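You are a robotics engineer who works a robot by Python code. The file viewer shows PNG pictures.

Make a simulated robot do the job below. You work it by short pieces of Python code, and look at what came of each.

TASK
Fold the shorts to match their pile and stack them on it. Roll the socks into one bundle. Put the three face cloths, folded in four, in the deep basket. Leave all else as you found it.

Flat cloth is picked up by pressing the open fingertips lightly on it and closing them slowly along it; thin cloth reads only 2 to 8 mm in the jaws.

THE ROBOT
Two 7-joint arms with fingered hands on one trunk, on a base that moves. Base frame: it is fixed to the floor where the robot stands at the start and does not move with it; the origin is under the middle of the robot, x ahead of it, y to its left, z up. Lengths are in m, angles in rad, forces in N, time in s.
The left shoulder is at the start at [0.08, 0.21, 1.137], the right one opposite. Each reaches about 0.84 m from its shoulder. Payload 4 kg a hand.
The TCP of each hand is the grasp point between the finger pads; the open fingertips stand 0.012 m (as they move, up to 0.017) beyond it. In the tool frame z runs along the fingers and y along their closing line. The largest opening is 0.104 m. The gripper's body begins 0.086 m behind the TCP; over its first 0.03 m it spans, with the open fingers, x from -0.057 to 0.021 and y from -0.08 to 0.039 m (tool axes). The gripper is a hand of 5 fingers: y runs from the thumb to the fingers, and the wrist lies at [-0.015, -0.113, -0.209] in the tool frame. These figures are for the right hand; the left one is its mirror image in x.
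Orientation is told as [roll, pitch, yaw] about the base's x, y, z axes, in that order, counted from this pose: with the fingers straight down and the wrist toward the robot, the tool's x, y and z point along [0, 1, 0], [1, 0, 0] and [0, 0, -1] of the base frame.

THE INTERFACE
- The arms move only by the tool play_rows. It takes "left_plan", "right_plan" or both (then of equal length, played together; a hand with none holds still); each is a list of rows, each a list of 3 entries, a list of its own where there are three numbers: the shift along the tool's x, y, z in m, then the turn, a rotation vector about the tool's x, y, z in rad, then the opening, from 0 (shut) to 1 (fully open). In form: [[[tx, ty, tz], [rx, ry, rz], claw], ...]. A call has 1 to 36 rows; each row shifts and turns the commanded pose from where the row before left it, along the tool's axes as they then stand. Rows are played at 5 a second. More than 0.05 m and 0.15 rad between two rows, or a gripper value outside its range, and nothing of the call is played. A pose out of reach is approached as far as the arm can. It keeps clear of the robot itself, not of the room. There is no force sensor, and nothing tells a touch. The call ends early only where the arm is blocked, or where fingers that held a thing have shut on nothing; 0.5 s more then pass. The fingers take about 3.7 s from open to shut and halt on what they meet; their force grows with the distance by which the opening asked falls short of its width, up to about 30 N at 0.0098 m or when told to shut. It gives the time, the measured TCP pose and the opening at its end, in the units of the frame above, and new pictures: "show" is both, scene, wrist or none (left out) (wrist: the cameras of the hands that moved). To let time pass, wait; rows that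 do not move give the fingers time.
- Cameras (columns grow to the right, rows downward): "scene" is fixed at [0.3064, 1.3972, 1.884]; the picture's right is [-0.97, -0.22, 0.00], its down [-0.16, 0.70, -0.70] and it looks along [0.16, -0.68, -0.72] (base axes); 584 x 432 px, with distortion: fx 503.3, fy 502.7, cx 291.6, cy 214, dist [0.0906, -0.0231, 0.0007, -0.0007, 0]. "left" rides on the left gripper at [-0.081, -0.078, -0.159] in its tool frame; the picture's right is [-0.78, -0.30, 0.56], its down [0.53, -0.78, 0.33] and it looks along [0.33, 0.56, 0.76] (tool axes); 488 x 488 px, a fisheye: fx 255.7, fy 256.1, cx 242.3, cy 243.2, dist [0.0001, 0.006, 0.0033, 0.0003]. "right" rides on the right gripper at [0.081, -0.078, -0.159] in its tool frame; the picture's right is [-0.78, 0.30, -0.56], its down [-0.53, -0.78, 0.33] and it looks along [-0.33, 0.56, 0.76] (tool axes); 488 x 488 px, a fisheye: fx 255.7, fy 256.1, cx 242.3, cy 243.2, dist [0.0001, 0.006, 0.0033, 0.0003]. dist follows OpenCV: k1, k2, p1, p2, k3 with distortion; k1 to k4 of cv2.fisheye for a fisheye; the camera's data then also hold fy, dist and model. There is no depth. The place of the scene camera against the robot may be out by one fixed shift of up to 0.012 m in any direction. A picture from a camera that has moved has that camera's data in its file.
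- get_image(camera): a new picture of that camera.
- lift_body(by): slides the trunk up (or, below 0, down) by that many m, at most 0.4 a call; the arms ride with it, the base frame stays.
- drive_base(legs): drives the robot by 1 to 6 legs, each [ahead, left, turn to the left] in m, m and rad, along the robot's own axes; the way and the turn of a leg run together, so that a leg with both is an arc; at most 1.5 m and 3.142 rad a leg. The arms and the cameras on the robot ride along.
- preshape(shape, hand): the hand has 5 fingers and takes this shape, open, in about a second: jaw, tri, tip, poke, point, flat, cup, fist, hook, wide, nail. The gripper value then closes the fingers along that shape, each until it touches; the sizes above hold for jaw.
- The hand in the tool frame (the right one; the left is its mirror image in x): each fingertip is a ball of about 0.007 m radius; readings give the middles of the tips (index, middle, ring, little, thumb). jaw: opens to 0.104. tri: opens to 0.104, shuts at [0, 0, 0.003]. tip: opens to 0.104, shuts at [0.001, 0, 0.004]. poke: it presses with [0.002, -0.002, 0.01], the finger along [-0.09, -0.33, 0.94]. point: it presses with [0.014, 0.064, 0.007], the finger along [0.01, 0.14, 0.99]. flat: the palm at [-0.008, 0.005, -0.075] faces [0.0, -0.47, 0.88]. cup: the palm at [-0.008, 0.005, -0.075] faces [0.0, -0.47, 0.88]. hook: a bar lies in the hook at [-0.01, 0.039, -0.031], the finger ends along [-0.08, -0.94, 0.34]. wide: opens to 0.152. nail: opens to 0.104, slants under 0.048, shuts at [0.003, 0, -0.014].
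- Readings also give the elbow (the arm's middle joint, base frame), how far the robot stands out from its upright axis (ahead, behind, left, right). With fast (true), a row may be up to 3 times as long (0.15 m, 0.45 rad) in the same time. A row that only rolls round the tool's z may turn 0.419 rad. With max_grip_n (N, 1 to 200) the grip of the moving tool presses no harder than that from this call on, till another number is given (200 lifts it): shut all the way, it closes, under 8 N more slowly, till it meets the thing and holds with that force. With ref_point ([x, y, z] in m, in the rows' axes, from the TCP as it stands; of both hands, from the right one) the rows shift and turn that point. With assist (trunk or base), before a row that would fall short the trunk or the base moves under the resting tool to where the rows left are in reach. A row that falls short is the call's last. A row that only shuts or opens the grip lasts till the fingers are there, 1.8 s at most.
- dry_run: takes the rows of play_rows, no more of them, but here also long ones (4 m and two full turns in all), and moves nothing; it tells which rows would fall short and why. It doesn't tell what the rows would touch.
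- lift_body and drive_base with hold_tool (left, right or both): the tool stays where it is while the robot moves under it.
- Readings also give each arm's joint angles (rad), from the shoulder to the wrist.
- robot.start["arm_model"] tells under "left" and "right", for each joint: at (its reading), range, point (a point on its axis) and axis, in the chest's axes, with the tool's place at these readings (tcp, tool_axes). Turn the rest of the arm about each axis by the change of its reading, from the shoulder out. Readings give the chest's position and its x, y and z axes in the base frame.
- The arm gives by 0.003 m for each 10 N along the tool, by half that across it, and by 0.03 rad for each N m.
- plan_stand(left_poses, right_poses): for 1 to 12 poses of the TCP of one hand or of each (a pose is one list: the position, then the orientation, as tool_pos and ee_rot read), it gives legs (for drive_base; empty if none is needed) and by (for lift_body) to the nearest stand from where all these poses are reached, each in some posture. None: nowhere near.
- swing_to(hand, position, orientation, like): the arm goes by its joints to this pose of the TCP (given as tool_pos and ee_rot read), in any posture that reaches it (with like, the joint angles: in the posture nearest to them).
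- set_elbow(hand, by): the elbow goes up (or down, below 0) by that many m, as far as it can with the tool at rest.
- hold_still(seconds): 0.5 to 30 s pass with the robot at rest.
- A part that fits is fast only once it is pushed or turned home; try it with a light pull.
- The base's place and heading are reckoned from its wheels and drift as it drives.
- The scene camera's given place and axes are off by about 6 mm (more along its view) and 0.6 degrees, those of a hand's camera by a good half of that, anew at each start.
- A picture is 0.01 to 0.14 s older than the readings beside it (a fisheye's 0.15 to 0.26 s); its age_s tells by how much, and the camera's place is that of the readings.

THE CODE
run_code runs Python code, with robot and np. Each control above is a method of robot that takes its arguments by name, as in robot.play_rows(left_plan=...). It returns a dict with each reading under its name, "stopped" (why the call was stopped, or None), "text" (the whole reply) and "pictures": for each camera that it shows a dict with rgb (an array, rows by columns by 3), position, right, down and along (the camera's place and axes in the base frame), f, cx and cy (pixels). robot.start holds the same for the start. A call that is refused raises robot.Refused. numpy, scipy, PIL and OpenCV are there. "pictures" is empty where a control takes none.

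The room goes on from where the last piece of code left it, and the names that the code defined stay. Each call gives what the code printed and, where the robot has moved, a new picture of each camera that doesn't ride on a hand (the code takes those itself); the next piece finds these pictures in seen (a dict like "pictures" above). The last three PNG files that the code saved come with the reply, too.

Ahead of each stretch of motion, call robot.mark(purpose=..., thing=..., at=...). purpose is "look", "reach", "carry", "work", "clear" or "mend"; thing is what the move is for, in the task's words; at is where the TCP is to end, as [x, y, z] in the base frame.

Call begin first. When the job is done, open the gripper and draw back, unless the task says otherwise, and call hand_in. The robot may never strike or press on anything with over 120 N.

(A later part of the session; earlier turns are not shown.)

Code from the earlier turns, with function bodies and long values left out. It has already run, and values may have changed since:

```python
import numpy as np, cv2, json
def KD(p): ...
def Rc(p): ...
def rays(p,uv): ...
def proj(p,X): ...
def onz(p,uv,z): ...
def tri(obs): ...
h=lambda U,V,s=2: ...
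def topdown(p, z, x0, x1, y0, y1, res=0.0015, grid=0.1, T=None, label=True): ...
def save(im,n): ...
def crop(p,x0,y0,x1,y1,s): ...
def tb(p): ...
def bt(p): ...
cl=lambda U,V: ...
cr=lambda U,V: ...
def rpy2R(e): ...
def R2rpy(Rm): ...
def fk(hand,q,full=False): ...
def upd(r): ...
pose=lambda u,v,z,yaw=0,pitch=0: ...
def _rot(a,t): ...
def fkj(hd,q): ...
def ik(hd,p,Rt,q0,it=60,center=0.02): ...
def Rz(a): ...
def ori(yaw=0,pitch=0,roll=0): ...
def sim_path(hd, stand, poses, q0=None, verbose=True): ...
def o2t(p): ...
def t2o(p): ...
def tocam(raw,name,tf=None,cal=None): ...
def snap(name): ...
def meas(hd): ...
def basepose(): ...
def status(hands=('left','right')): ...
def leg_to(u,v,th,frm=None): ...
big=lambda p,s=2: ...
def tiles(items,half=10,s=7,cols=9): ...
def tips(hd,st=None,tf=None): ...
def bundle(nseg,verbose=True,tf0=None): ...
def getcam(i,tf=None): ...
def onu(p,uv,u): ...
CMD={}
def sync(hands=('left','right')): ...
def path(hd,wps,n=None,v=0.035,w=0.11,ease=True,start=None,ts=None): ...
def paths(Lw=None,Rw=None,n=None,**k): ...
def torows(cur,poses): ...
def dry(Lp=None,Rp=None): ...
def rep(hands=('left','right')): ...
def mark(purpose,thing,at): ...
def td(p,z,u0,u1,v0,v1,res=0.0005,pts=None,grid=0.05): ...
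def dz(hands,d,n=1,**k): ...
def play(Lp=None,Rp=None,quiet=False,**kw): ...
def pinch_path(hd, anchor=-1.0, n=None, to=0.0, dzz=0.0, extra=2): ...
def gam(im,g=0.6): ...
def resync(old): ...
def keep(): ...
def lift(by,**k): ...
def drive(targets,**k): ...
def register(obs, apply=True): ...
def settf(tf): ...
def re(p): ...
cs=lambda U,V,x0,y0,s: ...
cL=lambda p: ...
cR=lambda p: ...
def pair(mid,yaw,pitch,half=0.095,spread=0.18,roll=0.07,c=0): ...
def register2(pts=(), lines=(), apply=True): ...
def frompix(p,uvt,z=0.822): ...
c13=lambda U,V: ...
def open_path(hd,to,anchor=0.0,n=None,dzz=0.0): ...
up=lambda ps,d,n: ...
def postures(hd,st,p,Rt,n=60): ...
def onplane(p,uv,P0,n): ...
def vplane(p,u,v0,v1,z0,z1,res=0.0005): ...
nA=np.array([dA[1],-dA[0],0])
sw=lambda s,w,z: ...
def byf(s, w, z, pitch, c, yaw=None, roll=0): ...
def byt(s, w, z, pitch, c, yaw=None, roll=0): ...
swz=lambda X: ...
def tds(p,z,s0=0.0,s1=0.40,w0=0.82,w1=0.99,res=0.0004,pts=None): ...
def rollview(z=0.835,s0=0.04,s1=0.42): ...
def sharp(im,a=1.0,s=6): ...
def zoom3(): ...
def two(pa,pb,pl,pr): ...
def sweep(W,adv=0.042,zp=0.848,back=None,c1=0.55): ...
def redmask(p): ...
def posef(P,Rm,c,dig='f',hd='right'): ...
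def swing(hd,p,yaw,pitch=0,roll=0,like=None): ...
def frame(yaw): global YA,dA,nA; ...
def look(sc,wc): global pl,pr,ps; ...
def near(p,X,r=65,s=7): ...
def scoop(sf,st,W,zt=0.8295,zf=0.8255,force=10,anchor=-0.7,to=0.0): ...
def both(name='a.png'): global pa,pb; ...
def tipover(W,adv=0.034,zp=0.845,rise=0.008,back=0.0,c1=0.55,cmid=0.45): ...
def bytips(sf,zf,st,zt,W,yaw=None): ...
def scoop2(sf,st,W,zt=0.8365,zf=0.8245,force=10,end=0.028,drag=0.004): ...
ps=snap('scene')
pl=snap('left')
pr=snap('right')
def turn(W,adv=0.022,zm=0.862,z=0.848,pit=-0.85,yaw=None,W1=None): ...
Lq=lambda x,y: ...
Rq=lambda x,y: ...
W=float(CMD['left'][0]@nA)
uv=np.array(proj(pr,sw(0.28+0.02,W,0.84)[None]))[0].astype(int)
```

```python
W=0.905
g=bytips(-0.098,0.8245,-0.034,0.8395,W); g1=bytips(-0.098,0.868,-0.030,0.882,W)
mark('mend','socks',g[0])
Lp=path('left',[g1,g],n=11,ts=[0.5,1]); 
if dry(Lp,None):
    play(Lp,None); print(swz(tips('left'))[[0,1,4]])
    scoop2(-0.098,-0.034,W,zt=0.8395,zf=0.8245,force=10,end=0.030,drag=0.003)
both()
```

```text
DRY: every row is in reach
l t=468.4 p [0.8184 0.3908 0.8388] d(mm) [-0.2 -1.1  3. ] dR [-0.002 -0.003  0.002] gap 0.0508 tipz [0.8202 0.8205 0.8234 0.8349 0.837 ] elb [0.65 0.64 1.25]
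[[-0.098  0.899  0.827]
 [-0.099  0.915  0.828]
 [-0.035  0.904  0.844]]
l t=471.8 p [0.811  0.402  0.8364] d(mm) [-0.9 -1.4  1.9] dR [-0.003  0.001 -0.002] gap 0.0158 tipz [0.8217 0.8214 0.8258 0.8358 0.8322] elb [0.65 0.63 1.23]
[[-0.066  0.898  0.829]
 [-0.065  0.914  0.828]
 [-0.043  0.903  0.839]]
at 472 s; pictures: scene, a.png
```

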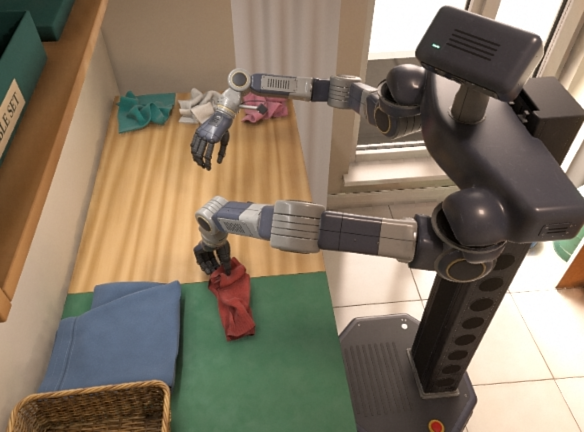

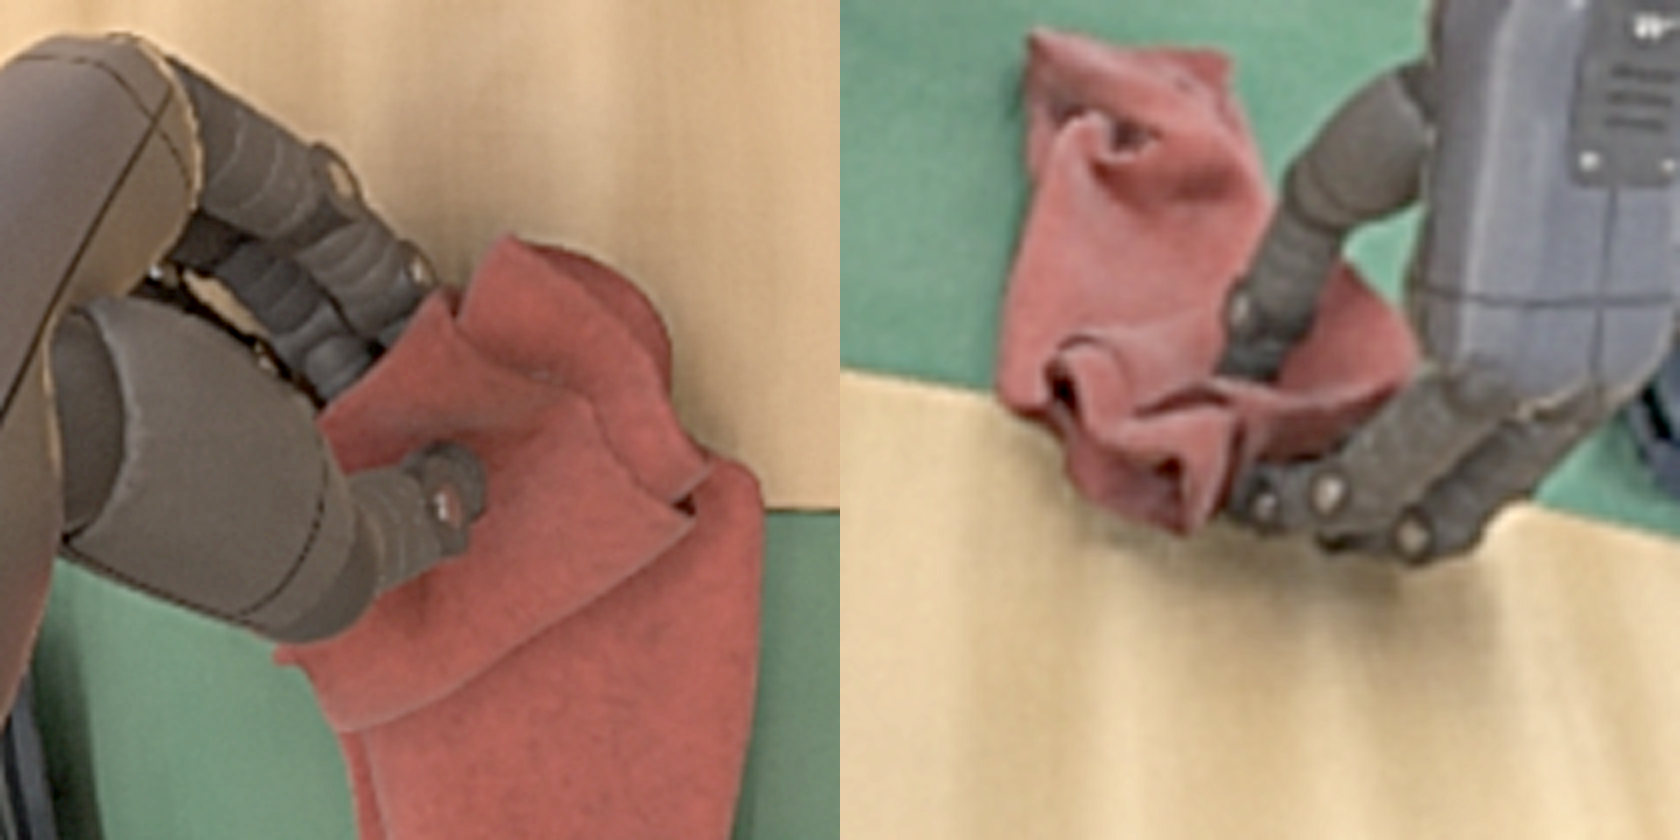

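```python
mark('work','socks',sw(-0.009,0.911,0.85))
turn(W,adv=0.046,zm=0.869,z=0.851,yaw=-1.36,W1=0.911)
frame(-1.36); W=float(CMD['left'][0]@nA); print(W,swz(tips('left')))
both()
ps=snap('scene'); save(near(ps,meas('left')[0],40,10),'b.png')
```

```text
DRY: every row is in reach
l t=474.9 p [0.7927 0.4468 0.8514] d(mm) [-1.5  0.5  0.4] dR [-0.     0.001  0.001] gap 0.0102 tipz [0.8507 0.8508 0.8492 0.8592 0.8364] elb [0.49 0.81 0.96]
[[-0.016  0.901  0.858]
 [-0.02   0.918  0.858]
 [-0.002  0.91   0.843]]
0.8700313624495627 [[0.259 0.863 0.858]
 [0.261 0.88  0.858]
 [0.265 0.897 0.856]
 [0.274 0.911 0.866]
 [0.276 0.867 0.843]]
at 476 s; pictures: scene, a.png, b.png
```

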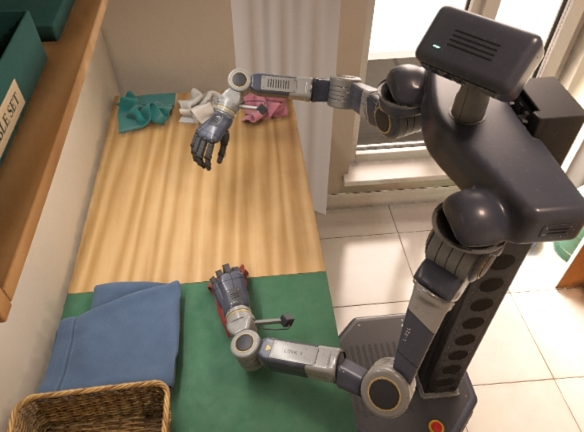

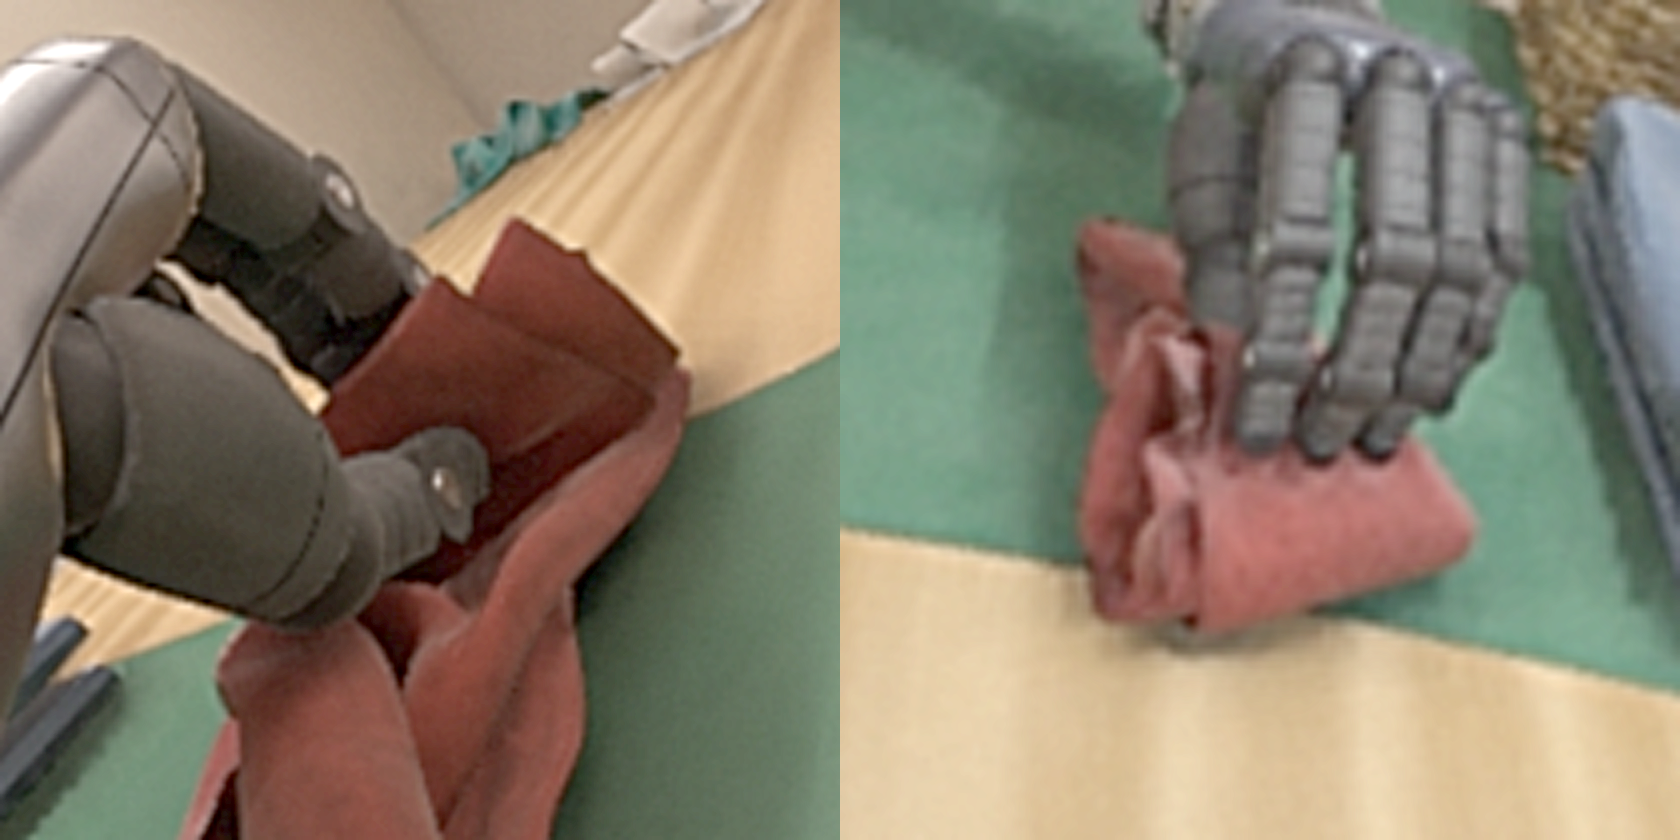

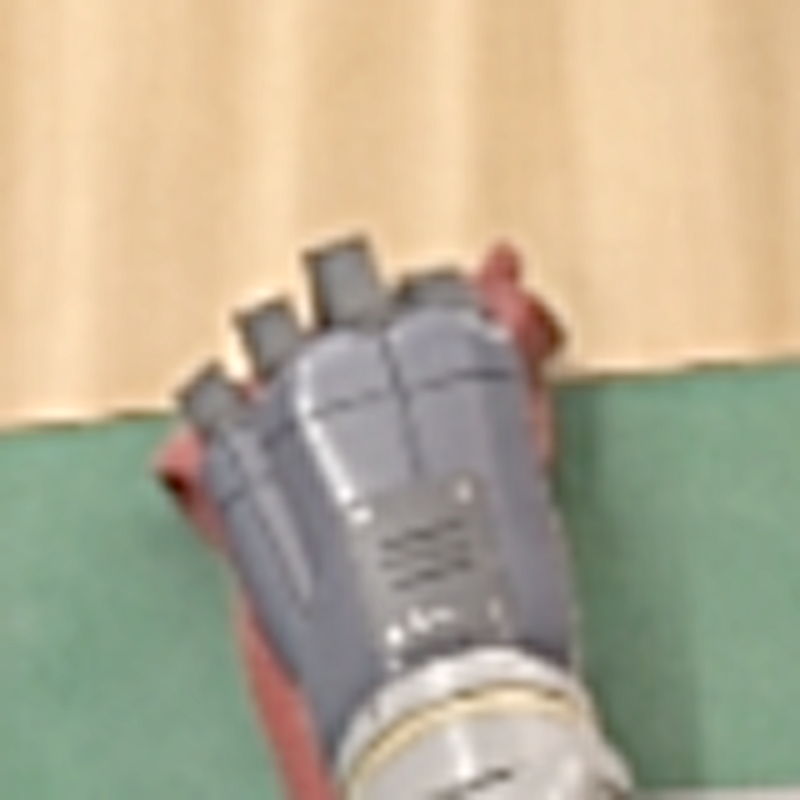

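```python
def wpf(s,z,c,zth,W): return byf(s,W,z,float(np.arcsin(np.clip((zth-z)/(0.015+0.104*c),-0.9,0.9))),c)
Lp=path('left',[wpf(0.260,0.858,0.2,0.842,W),wpf(0.264,0.856,0.40,0.848,W-0.002),wpf(0.279,0.851,0.55,0.860,W-0.005)],n=13,ts=[0.3,0.68,1],ease=False)
if dry(Lp,None): play(Lp,None)
print(swz(tips('left'))); both()
```

```text
DRY: every row is in reach
l t=481.5 p [0.7792 0.4871 0.8603] d(mm) [-1.  -0.8  0.9] dR [-0.    -0.004  0.002] gap 0.0604 tipz [0.8439 0.8447 0.8493 0.8609 0.8549] elb [0.62 0.81 1.19]
[[0.276 0.858 0.851]
 [0.277 0.874 0.852]
 [0.278 0.892 0.856]
 [0.275 0.906 0.868]
 [0.35  0.865 0.862]]
at 482 s; pictures: scene, a.png
```

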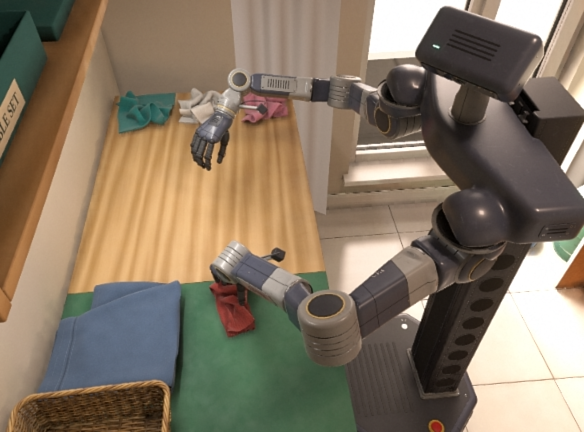

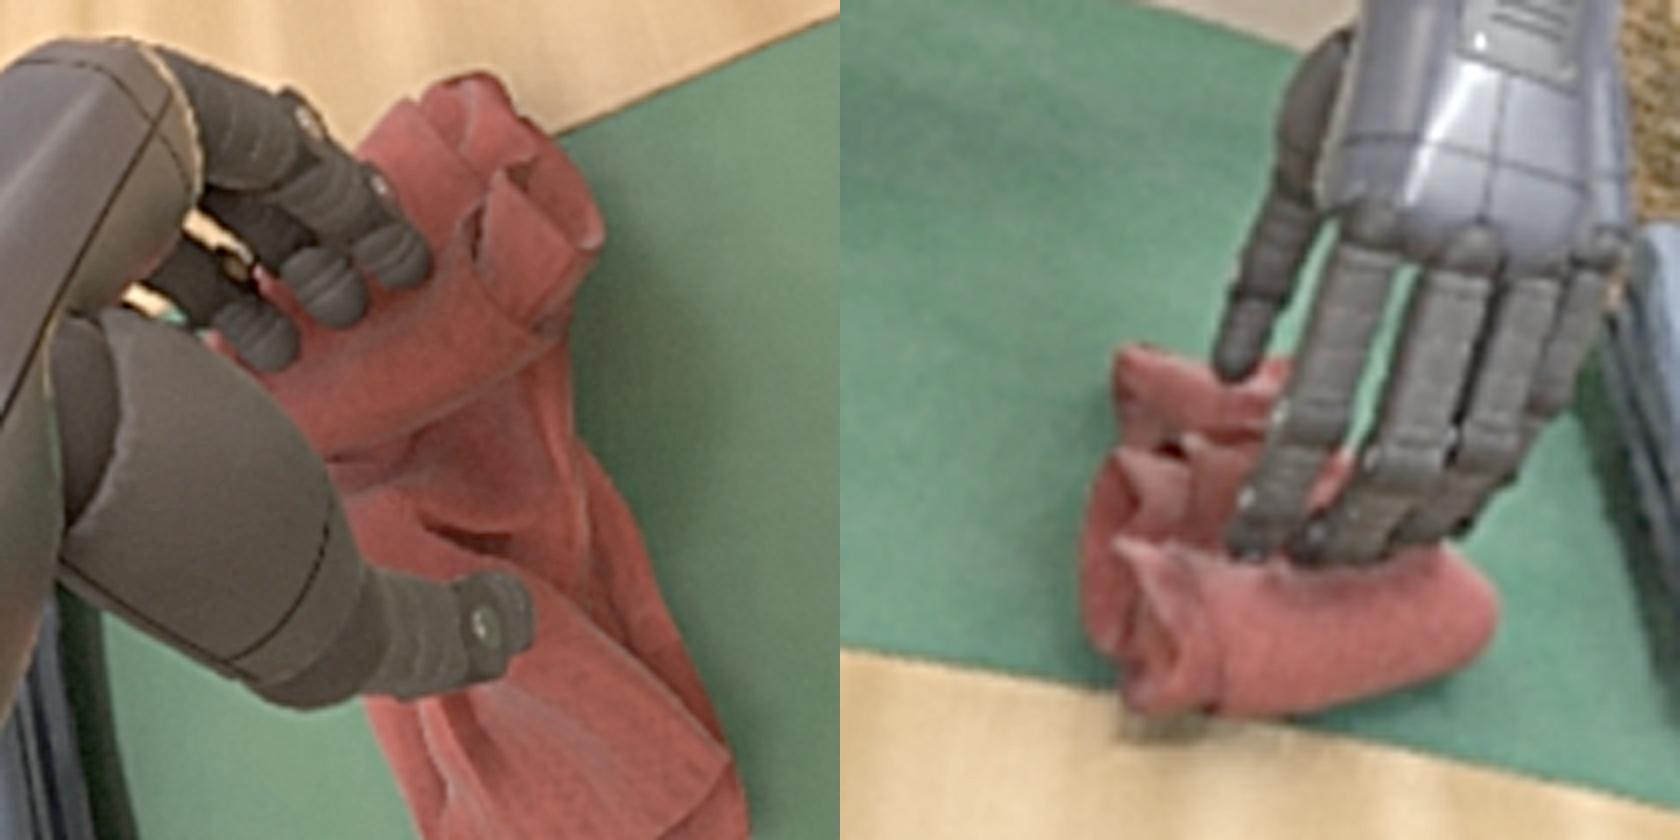

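```python
W=W-0.005
Lp=path('left',[wpf(0.286,0.849,0.55,0.860,W),wpf(0.288,0.862,0.55,0.873,W),wpf(0.285,0.884,0.55,0.893,W)],n=10,ts=[0.3,0.68,1],ease=False)
if dry(Lp,None): play(Lp,None)
look(0.26,W)
```

```text
DRY: every row is in reach
l t=485.3 p [0.7774 0.4943 0.8922] d(mm) [-1.6  0.5 -0.2] dR [0.001 0.    0.   ] gap 0.0581 tipz [0.8762 0.8765 0.8802 0.8926 0.8869] elb [0.61 0.82 1.21]
at 486 s; pictures: scene, a.png, b.png
```

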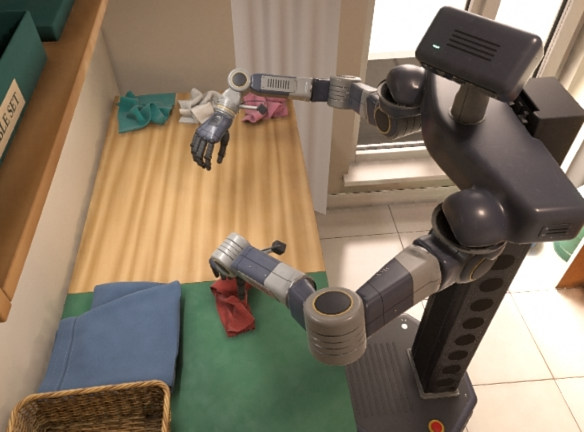

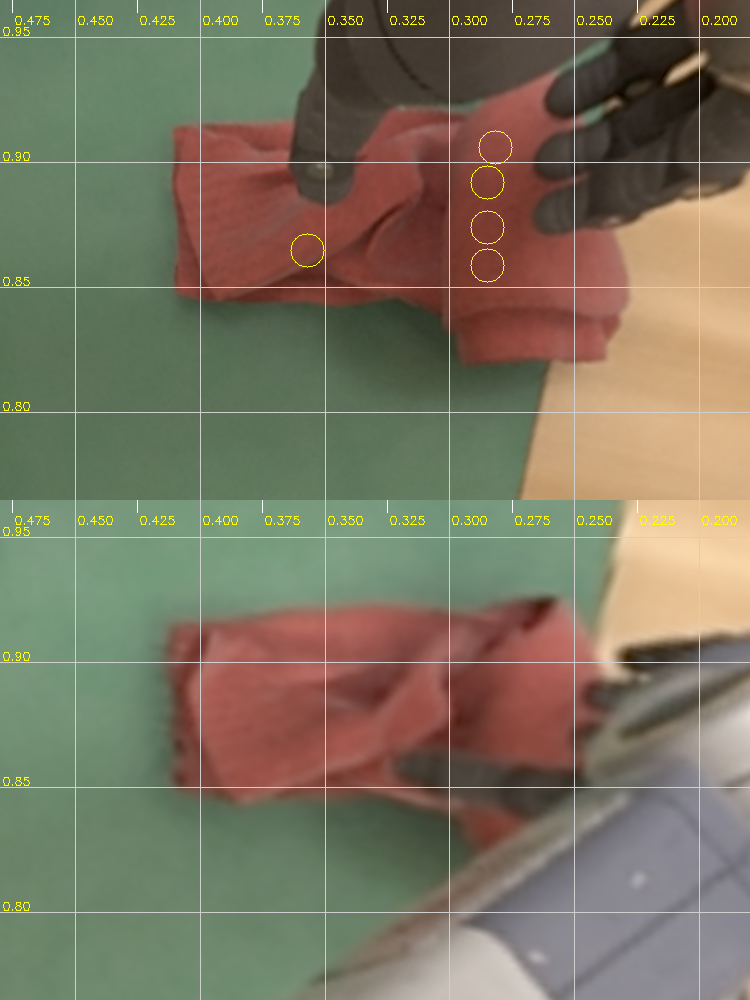

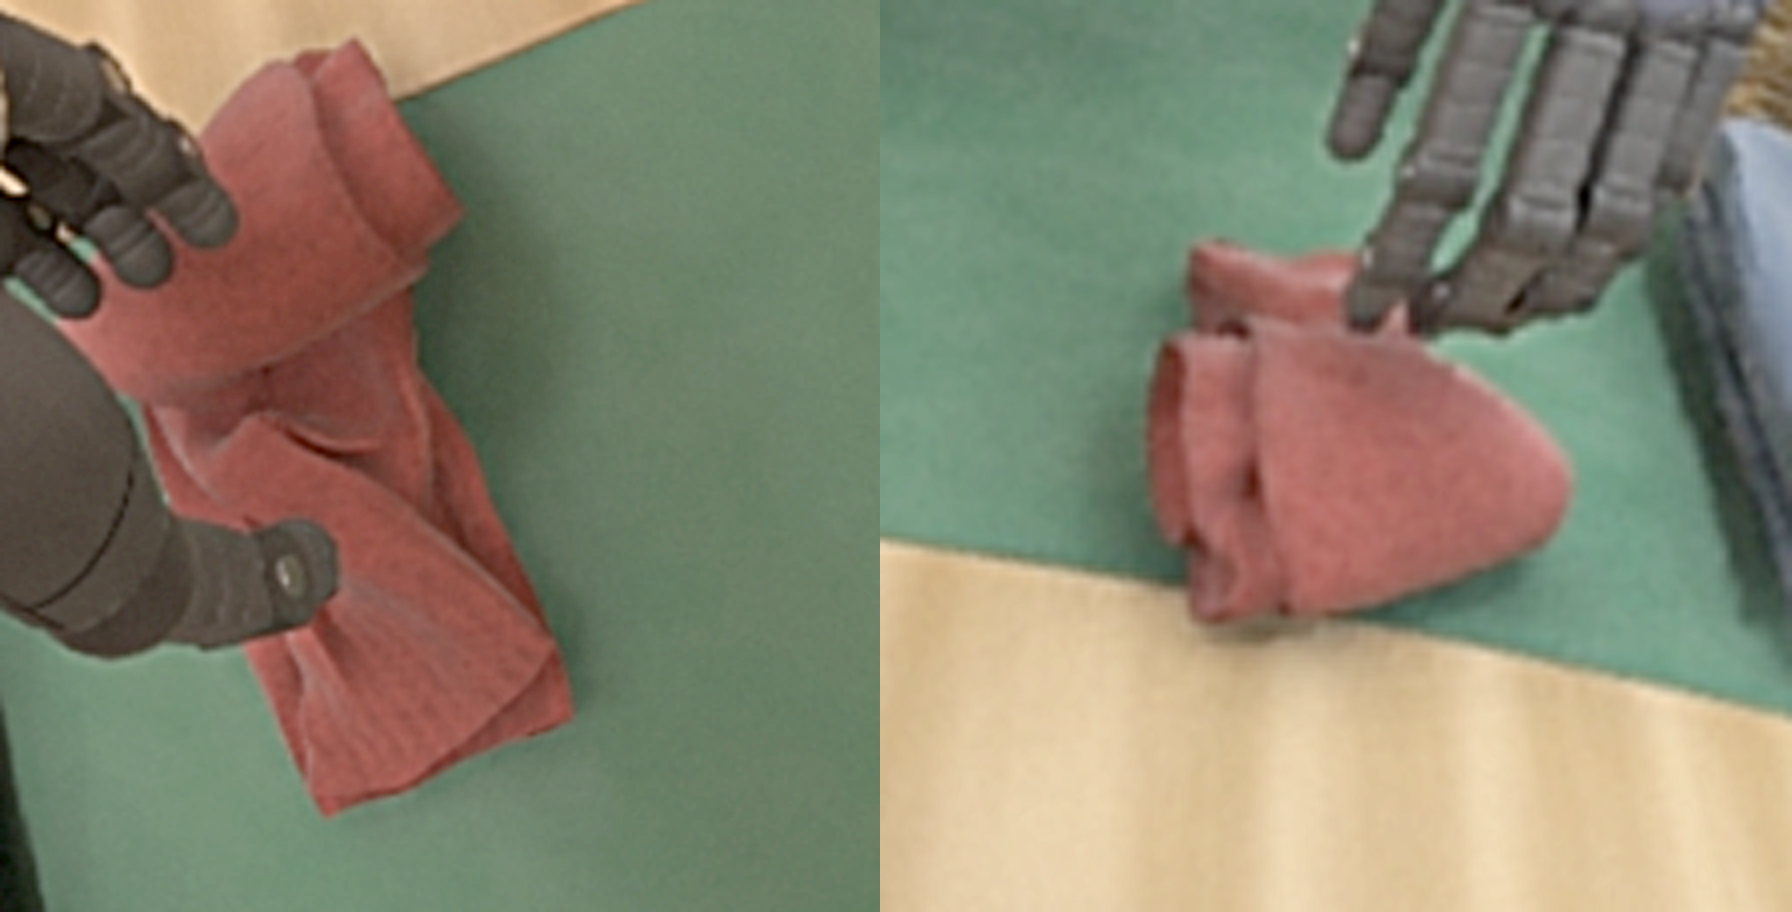

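```python
uv=np.array(proj(pr,sw(0.26+0.02,W,0.84)[None]))[0].astype(int); x0=max(0,uv[0]-65); y0=max(0,uv[1]-65)
for a,b in [((463,210),(1175,342)),((355,40),(1198,615)),((405,262),(1245,330)),((300,62),(1285,610)),((572,718),(1192,250))]:
    X,e=tri([(pl,Lq(*a)),(pr,Rq(*b))]); print(swz(X),X.round(3),e)
print(swz(tips('left')))
save(near(ps,sw(0.3,W,0.84),36,12),'a.png')
```

```text
[0.303 0.818 0.855] [0.736 0.467 0.855] [0.0018, 0.0018]
[0.234 0.823 0.826] [0.756 0.401 0.826] [0.0003, 0.0003]
[0.306 0.835 0.858] [0.752 0.474 0.858] [0.0028, 0.0028]
[0.232 0.841 0.83 ] [0.773 0.402 0.83 ] [0.0024, 0.0024]
[0.411 0.85  0.825] [0.745 0.58  0.825] [0.0005, 0.0005]
[[0.285 0.859 0.883]
 [0.285 0.874 0.883]
 [0.285 0.892 0.887]
 [0.282 0.906 0.9  ]
 [0.357 0.865 0.894]]
at 486 s; pictures: a.png
```

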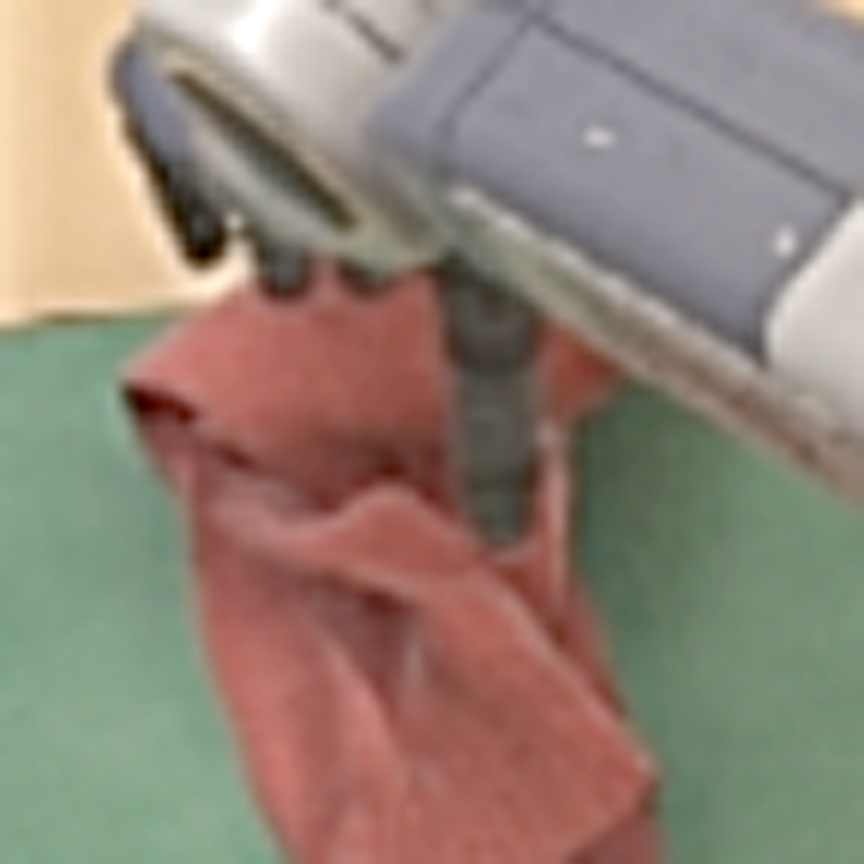

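```python
W=0.870
g=bytips(0.217,0.8245,0.280,0.8405,W); g1=bytips(0.217,0.872,0.284,0.886,W)
mark('work','socks',g[0])
Lp=path('left',[g1,g],n=11,ts=[0.5,1]); 
if dry(Lp,None):
    play(Lp,None); print(swz(tips('left'))[[0,1,4]])
    scoop2(0.217,0.280,W,zt=0.8405,zf=0.8245,force=10,end=0.032,drag=0.003)
both()
```

```text
DRY: every row is in reach
l t=488.5 p [0.7979 0.4224 0.8395] d(mm) [-1.1 -1.2  3.2] dR [-0.004 -0.003  0.002] gap 0.0505 tipz [0.8208 0.821  0.8254 0.836  0.8375] elb [0.65 0.72 1.19]
[[0.217 0.862 0.828]
 [0.216 0.879 0.828]
 [0.281 0.869 0.845]]
l t=491.5 p [0.7958 0.4347 0.8387] d(mm) [-0.8 -0.5  3.7] dR [ 0.001 -0.005 -0.002] gap 0.0149 tipz [0.825  0.8231 0.8276 0.8386 0.8352] elb [0.65 0.69 1.2 ]
[[0.25  0.863 0.832]
 [0.248 0.879 0.83 ]
 [0.275 0.868 0.842]]
at 492 s; pictures: scene, a.png
```

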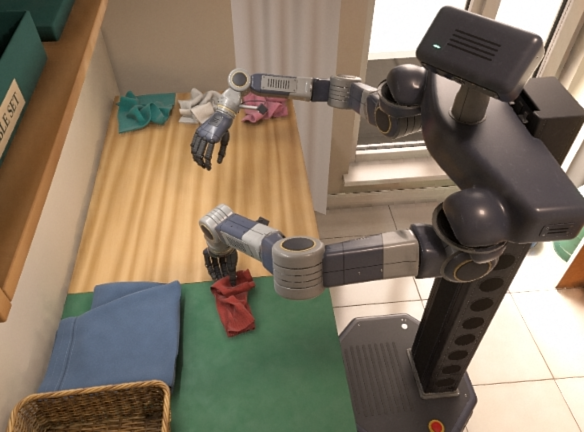

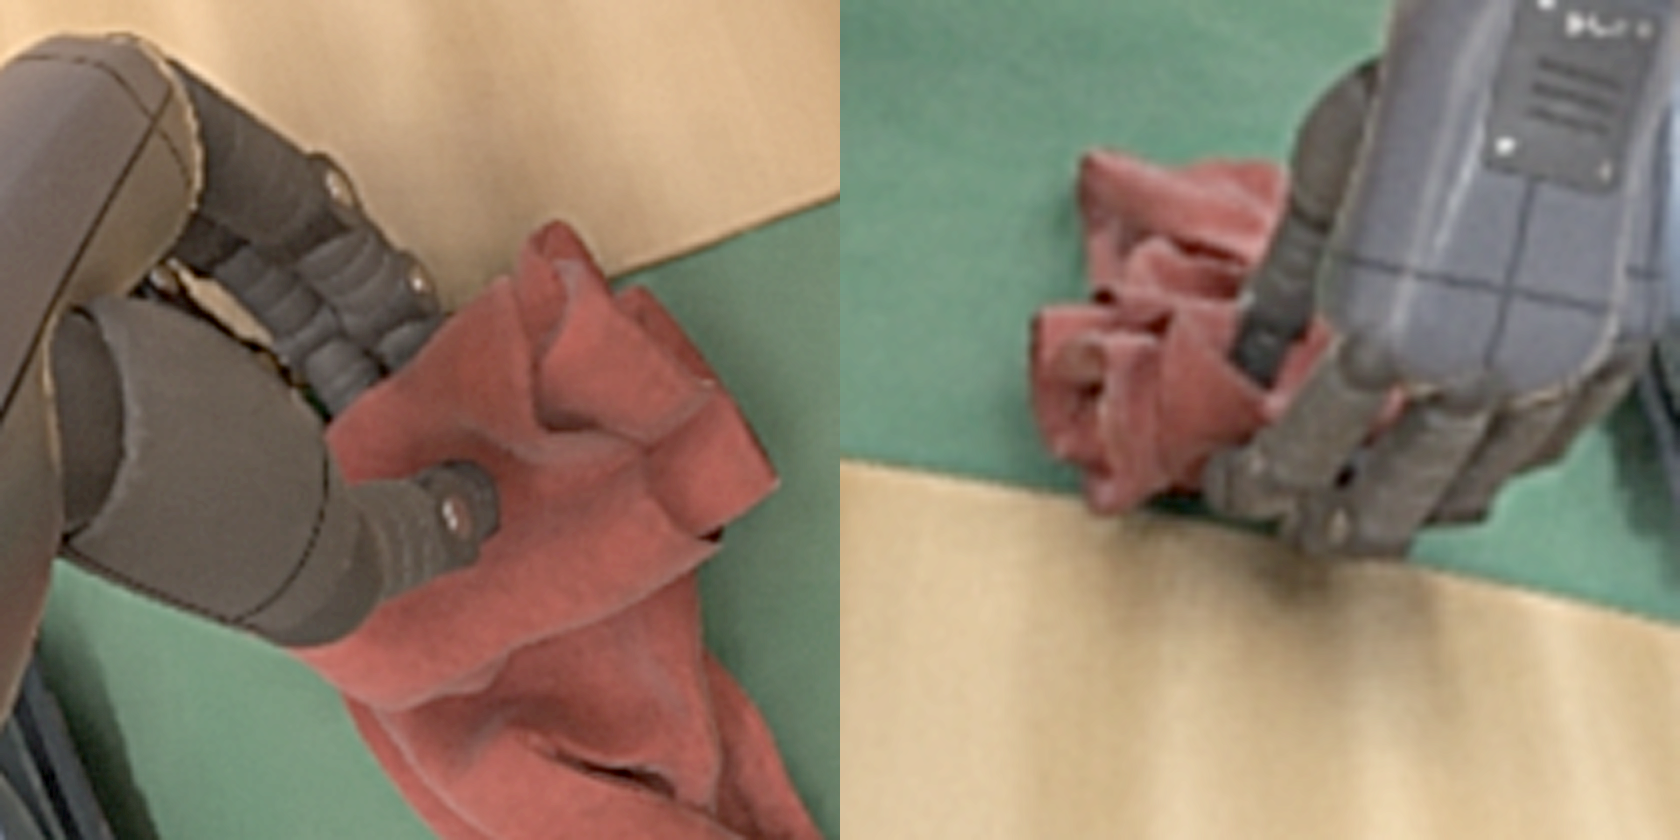

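```python
mark('work','socks',sw(0.312,0.876,0.853))
turn(W,adv=0.05,zm=0.872,z=0.853,yaw=-1.48,W1=0.876)
frame(-1.48); W=float(CMD['left'][0]@nA); print(W,swz(tips('left')))
both()
```

```text
DRY: every row is in reach
l t=494.9 p [0.7901 0.4859 0.8536] d(mm) [-1.9  0.5  0.6] dR [ 0.002 -0.002  0.001] gap 0.0073 tipz [0.8519 0.852  0.8502 0.859  0.8358] elb [0.51 0.82 0.98]
[[0.299 0.866 0.859]
 [0.298 0.884 0.859]
 [0.314 0.874 0.843]]
0.8327166377788995 [[0.4   0.824 0.859]
 [0.402 0.842 0.859]
 [0.407 0.859 0.857]
 [0.418 0.874 0.866]
 [0.417 0.83  0.843]]
at 495 s; pictures: scene, a.png
```

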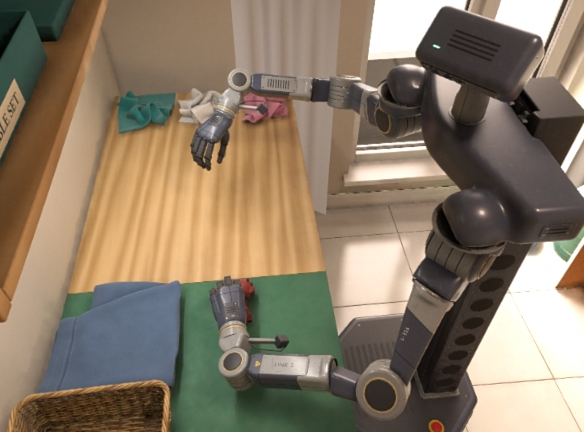

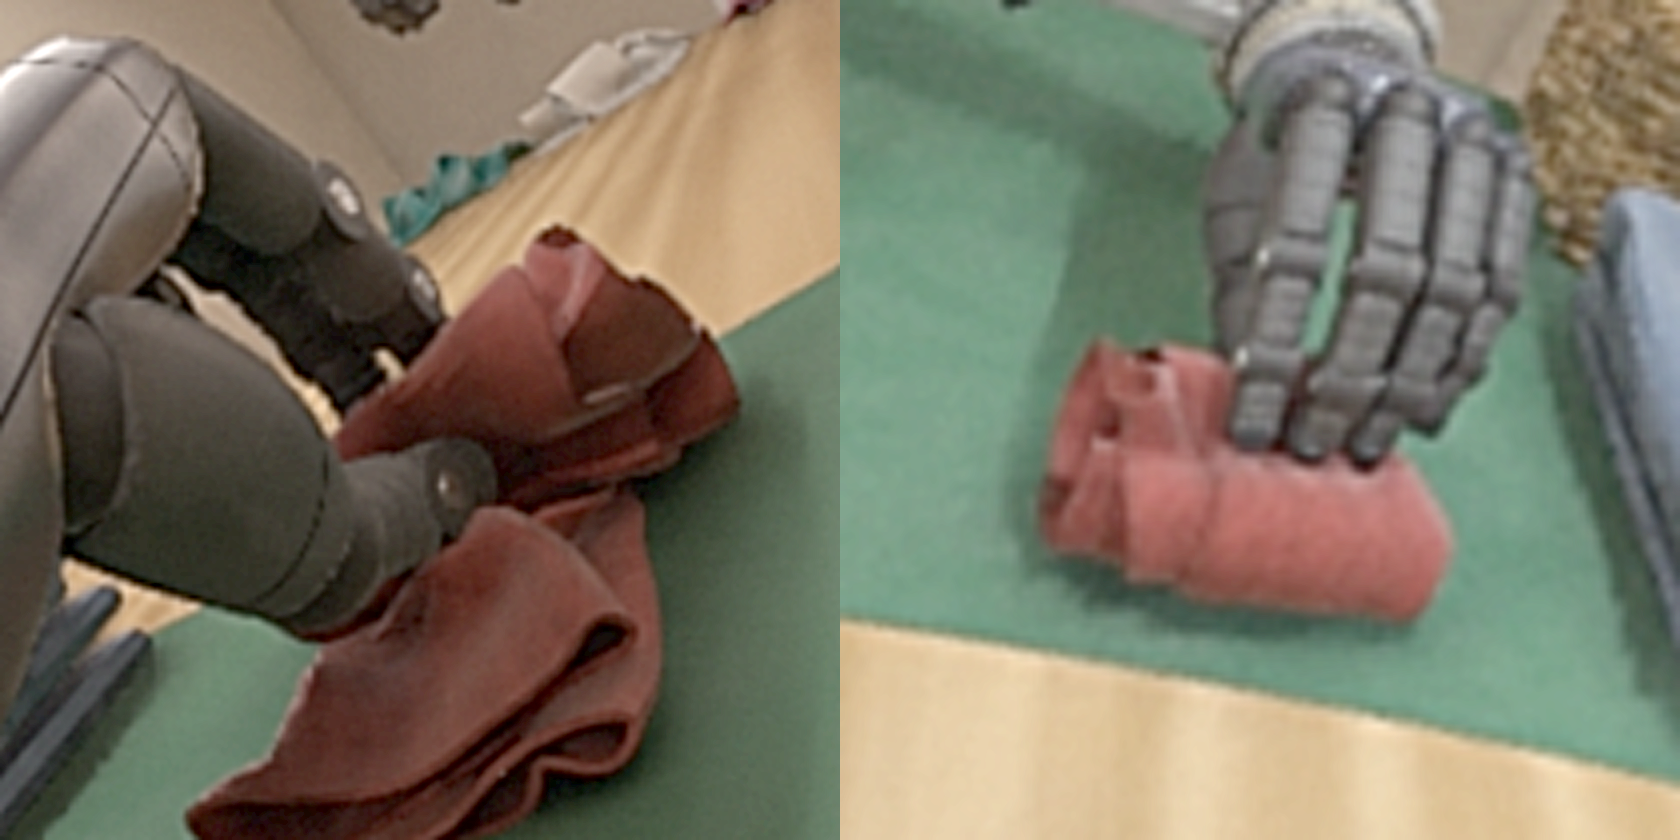

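```python
Lp=path('left',[wpf(0.401,0.859,0.2,0.845,W),wpf(0.405,0.857,0.40,0.856,W),wpf(0.424,0.852,0.55,0.866,W)],n=13,ts=[0.3,0.68,1],ease=False)
if dry(Lp,None): play(Lp,None)
print(swz(tips('left'))); both()
```

```text
DRY: every row is in reach
l t=498.1 p [0.7864 0.5318 0.8636] d(mm) [-1.3  0.1  0.8] dR [ 0.002  0.    -0.002] gap 0.0587 tipz [0.8452 0.8452 0.8501 0.8606 0.8614] elb [0.61 0.83 1.18]
[[0.423 0.824 0.852]
 [0.422 0.842 0.852]
 [0.423 0.859 0.857]
 [0.418 0.874 0.868]
 [0.495 0.832 0.868]]
at 498 s; pictures: scene, a.png
```

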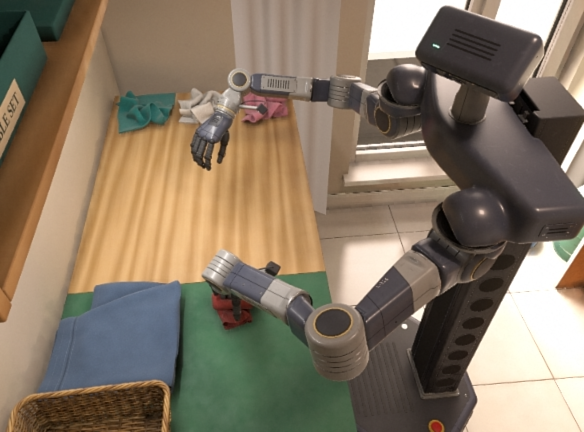

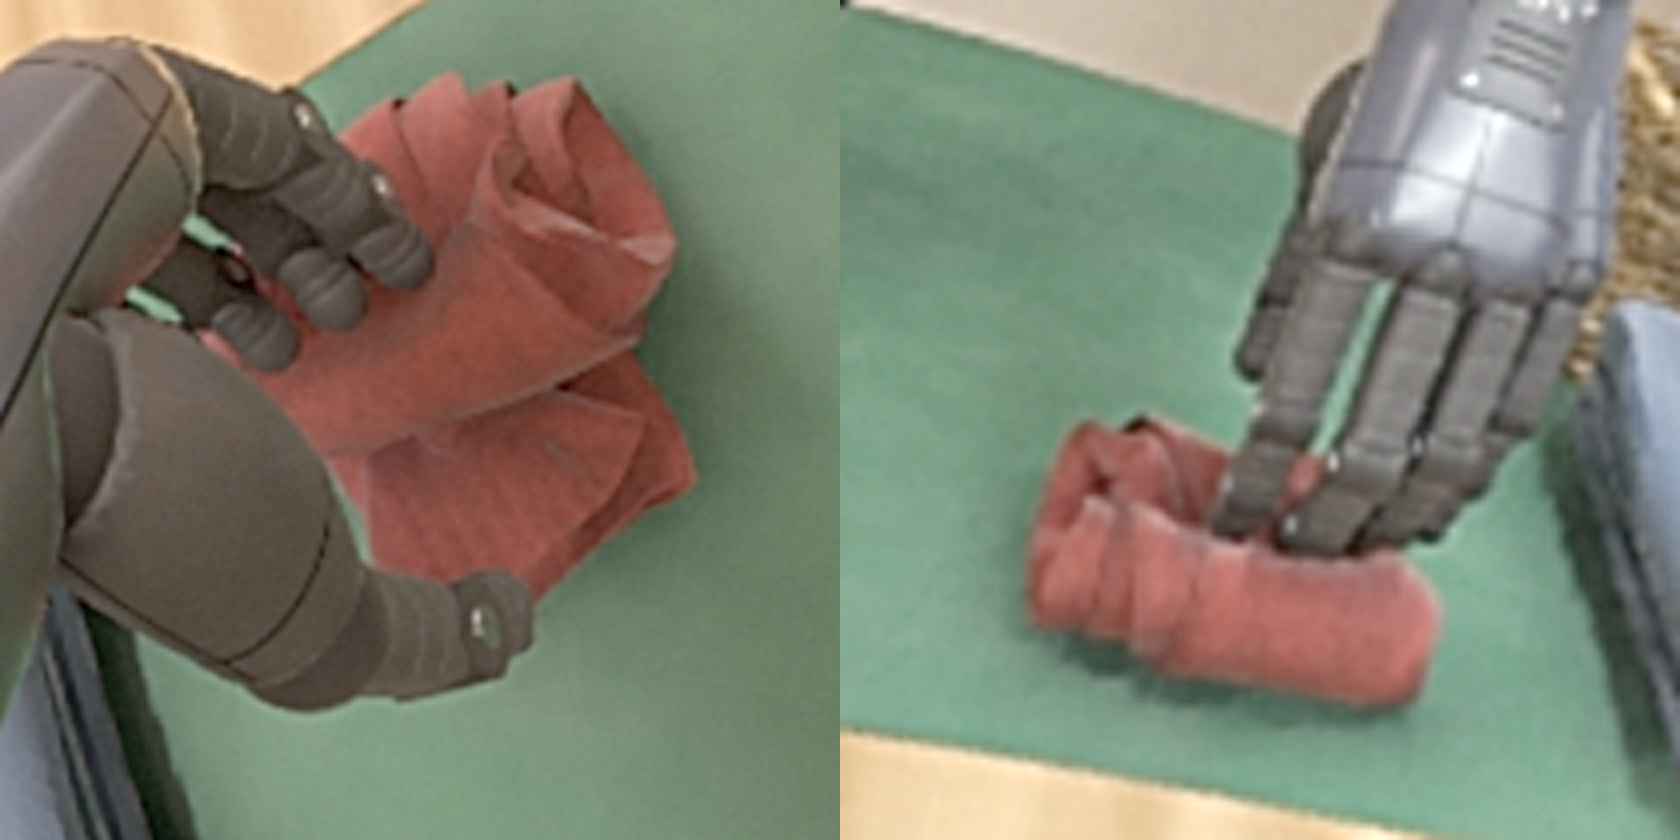

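```python
Lp=path('left',[wpf(0.433,0.850,0.55,0.862,W),wpf(0.435,0.864,0.55,0.875,W),wpf(0.428,0.888,0.55,0.897,W)],n=10,ts=[0.3,0.68,1],ease=False)
if dry(Lp,None): play(Lp,None)
look(0.37,W)
```

```text
DRY: every row is in reach
l t=502.4 p [0.7858 0.5367 0.8965] d(mm) [-1.5  0.2  0.1] dR [ 0.004  0.002 -0.004] gap 0.0574 tipz [0.8812 0.8817 0.8854 0.8961 0.8918] elb [0.6  0.85 1.18]
at 503 s; pictures: scene, a.png, b.png
```

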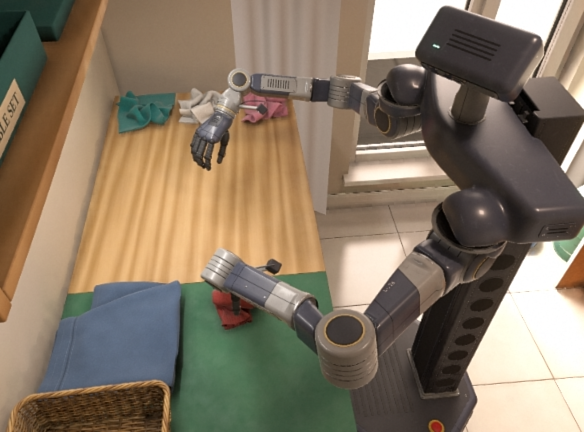

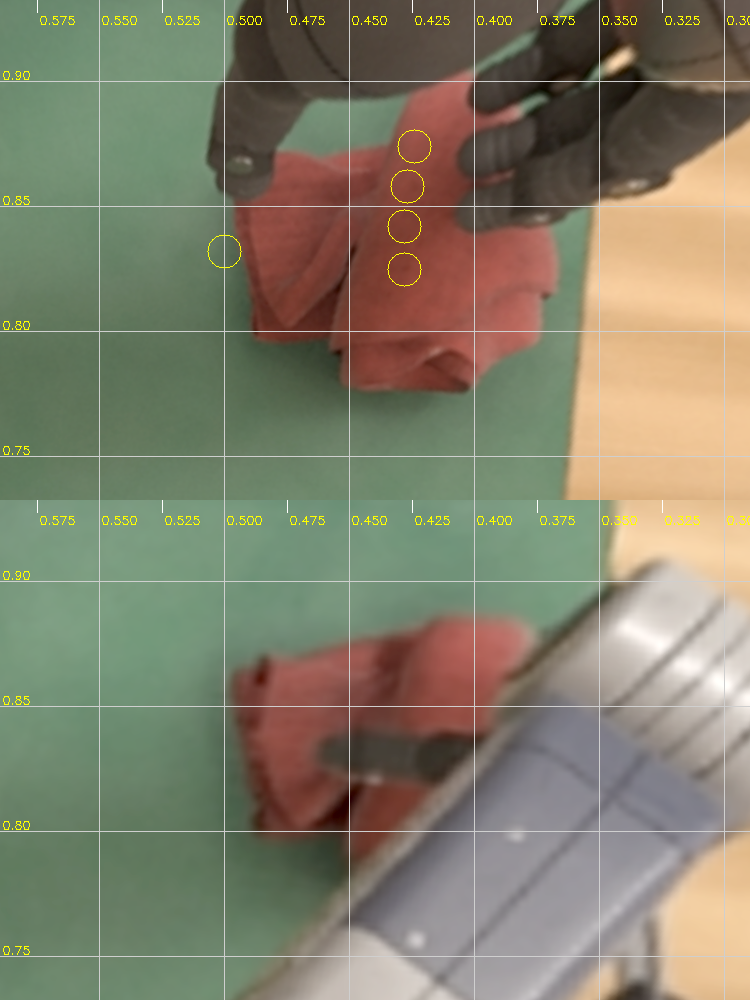

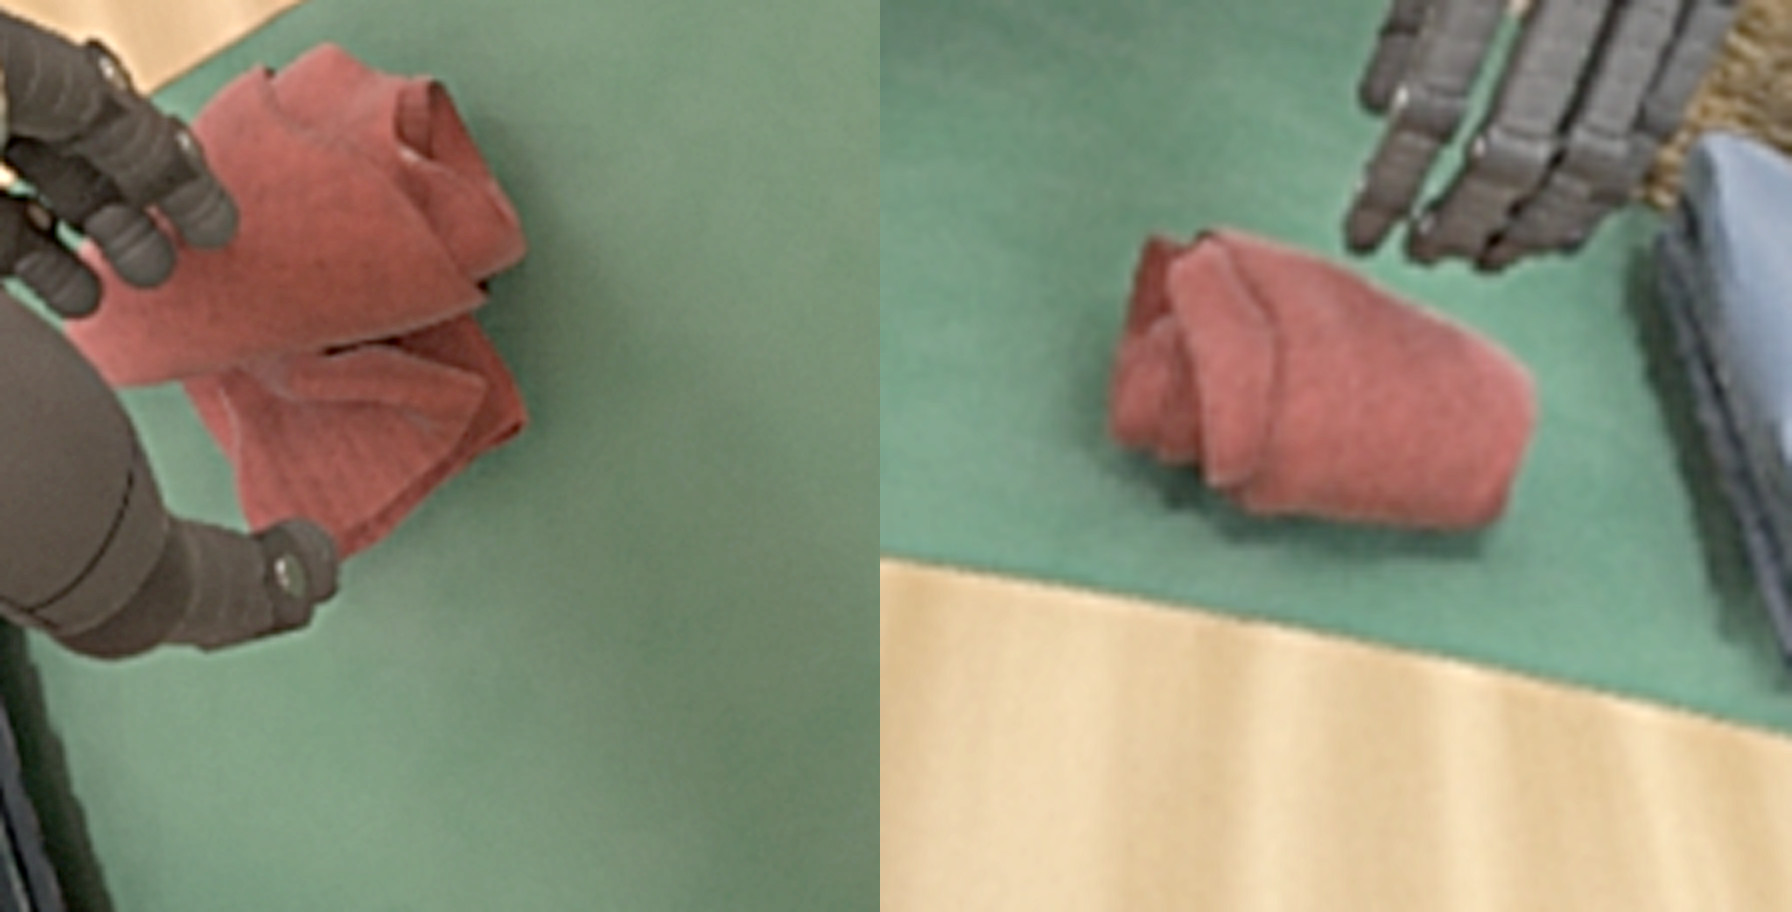

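```python
W=0.828
g=bytips(0.361,0.8255,0.424,0.8425,W); g1=bytips(0.361,0.878,0.428,0.892,W)
mark('work','socks',g[0])
Lp=path('left',[g1,g],n=11,ts=[0.5,1]); 
if dry(Lp,None):
    play(Lp,None); print(swz(tips('left'))[[0,1,4]])
    scoop2(0.361,0.424,W,zt=0.8425,zf=0.8255,force=10,end=0.032,drag=0.003)
both()
```

```text
DRY: every row is in reach
l t=505.5 p [0.7884 0.4638 0.84  ] d(mm) [-0.8 -0.6  2.3] dR [0.003 0.    0.   ] gap 0.0508 tipz [0.8215 0.821  0.8245 0.8361 0.84  ] elb [0.64 0.76 1.17]
[[0.361 0.822 0.828]
 [0.36  0.839 0.828]
 [0.425 0.827 0.847]]
l t=508.7 p [0.7875 0.4748 0.8395] d(mm) [-0.6 -1.5  3.1] dR [-0.003 -0.004  0.004] gap 0.0172 tipz [0.823  0.8243 0.8265 0.8386 0.8371] elb [0.65 0.73 1.19]
[[0.391 0.821 0.83 ]
 [0.39  0.838 0.831]
 [0.418 0.826 0.844]]
at 509 s; pictures: scene, a.png
```

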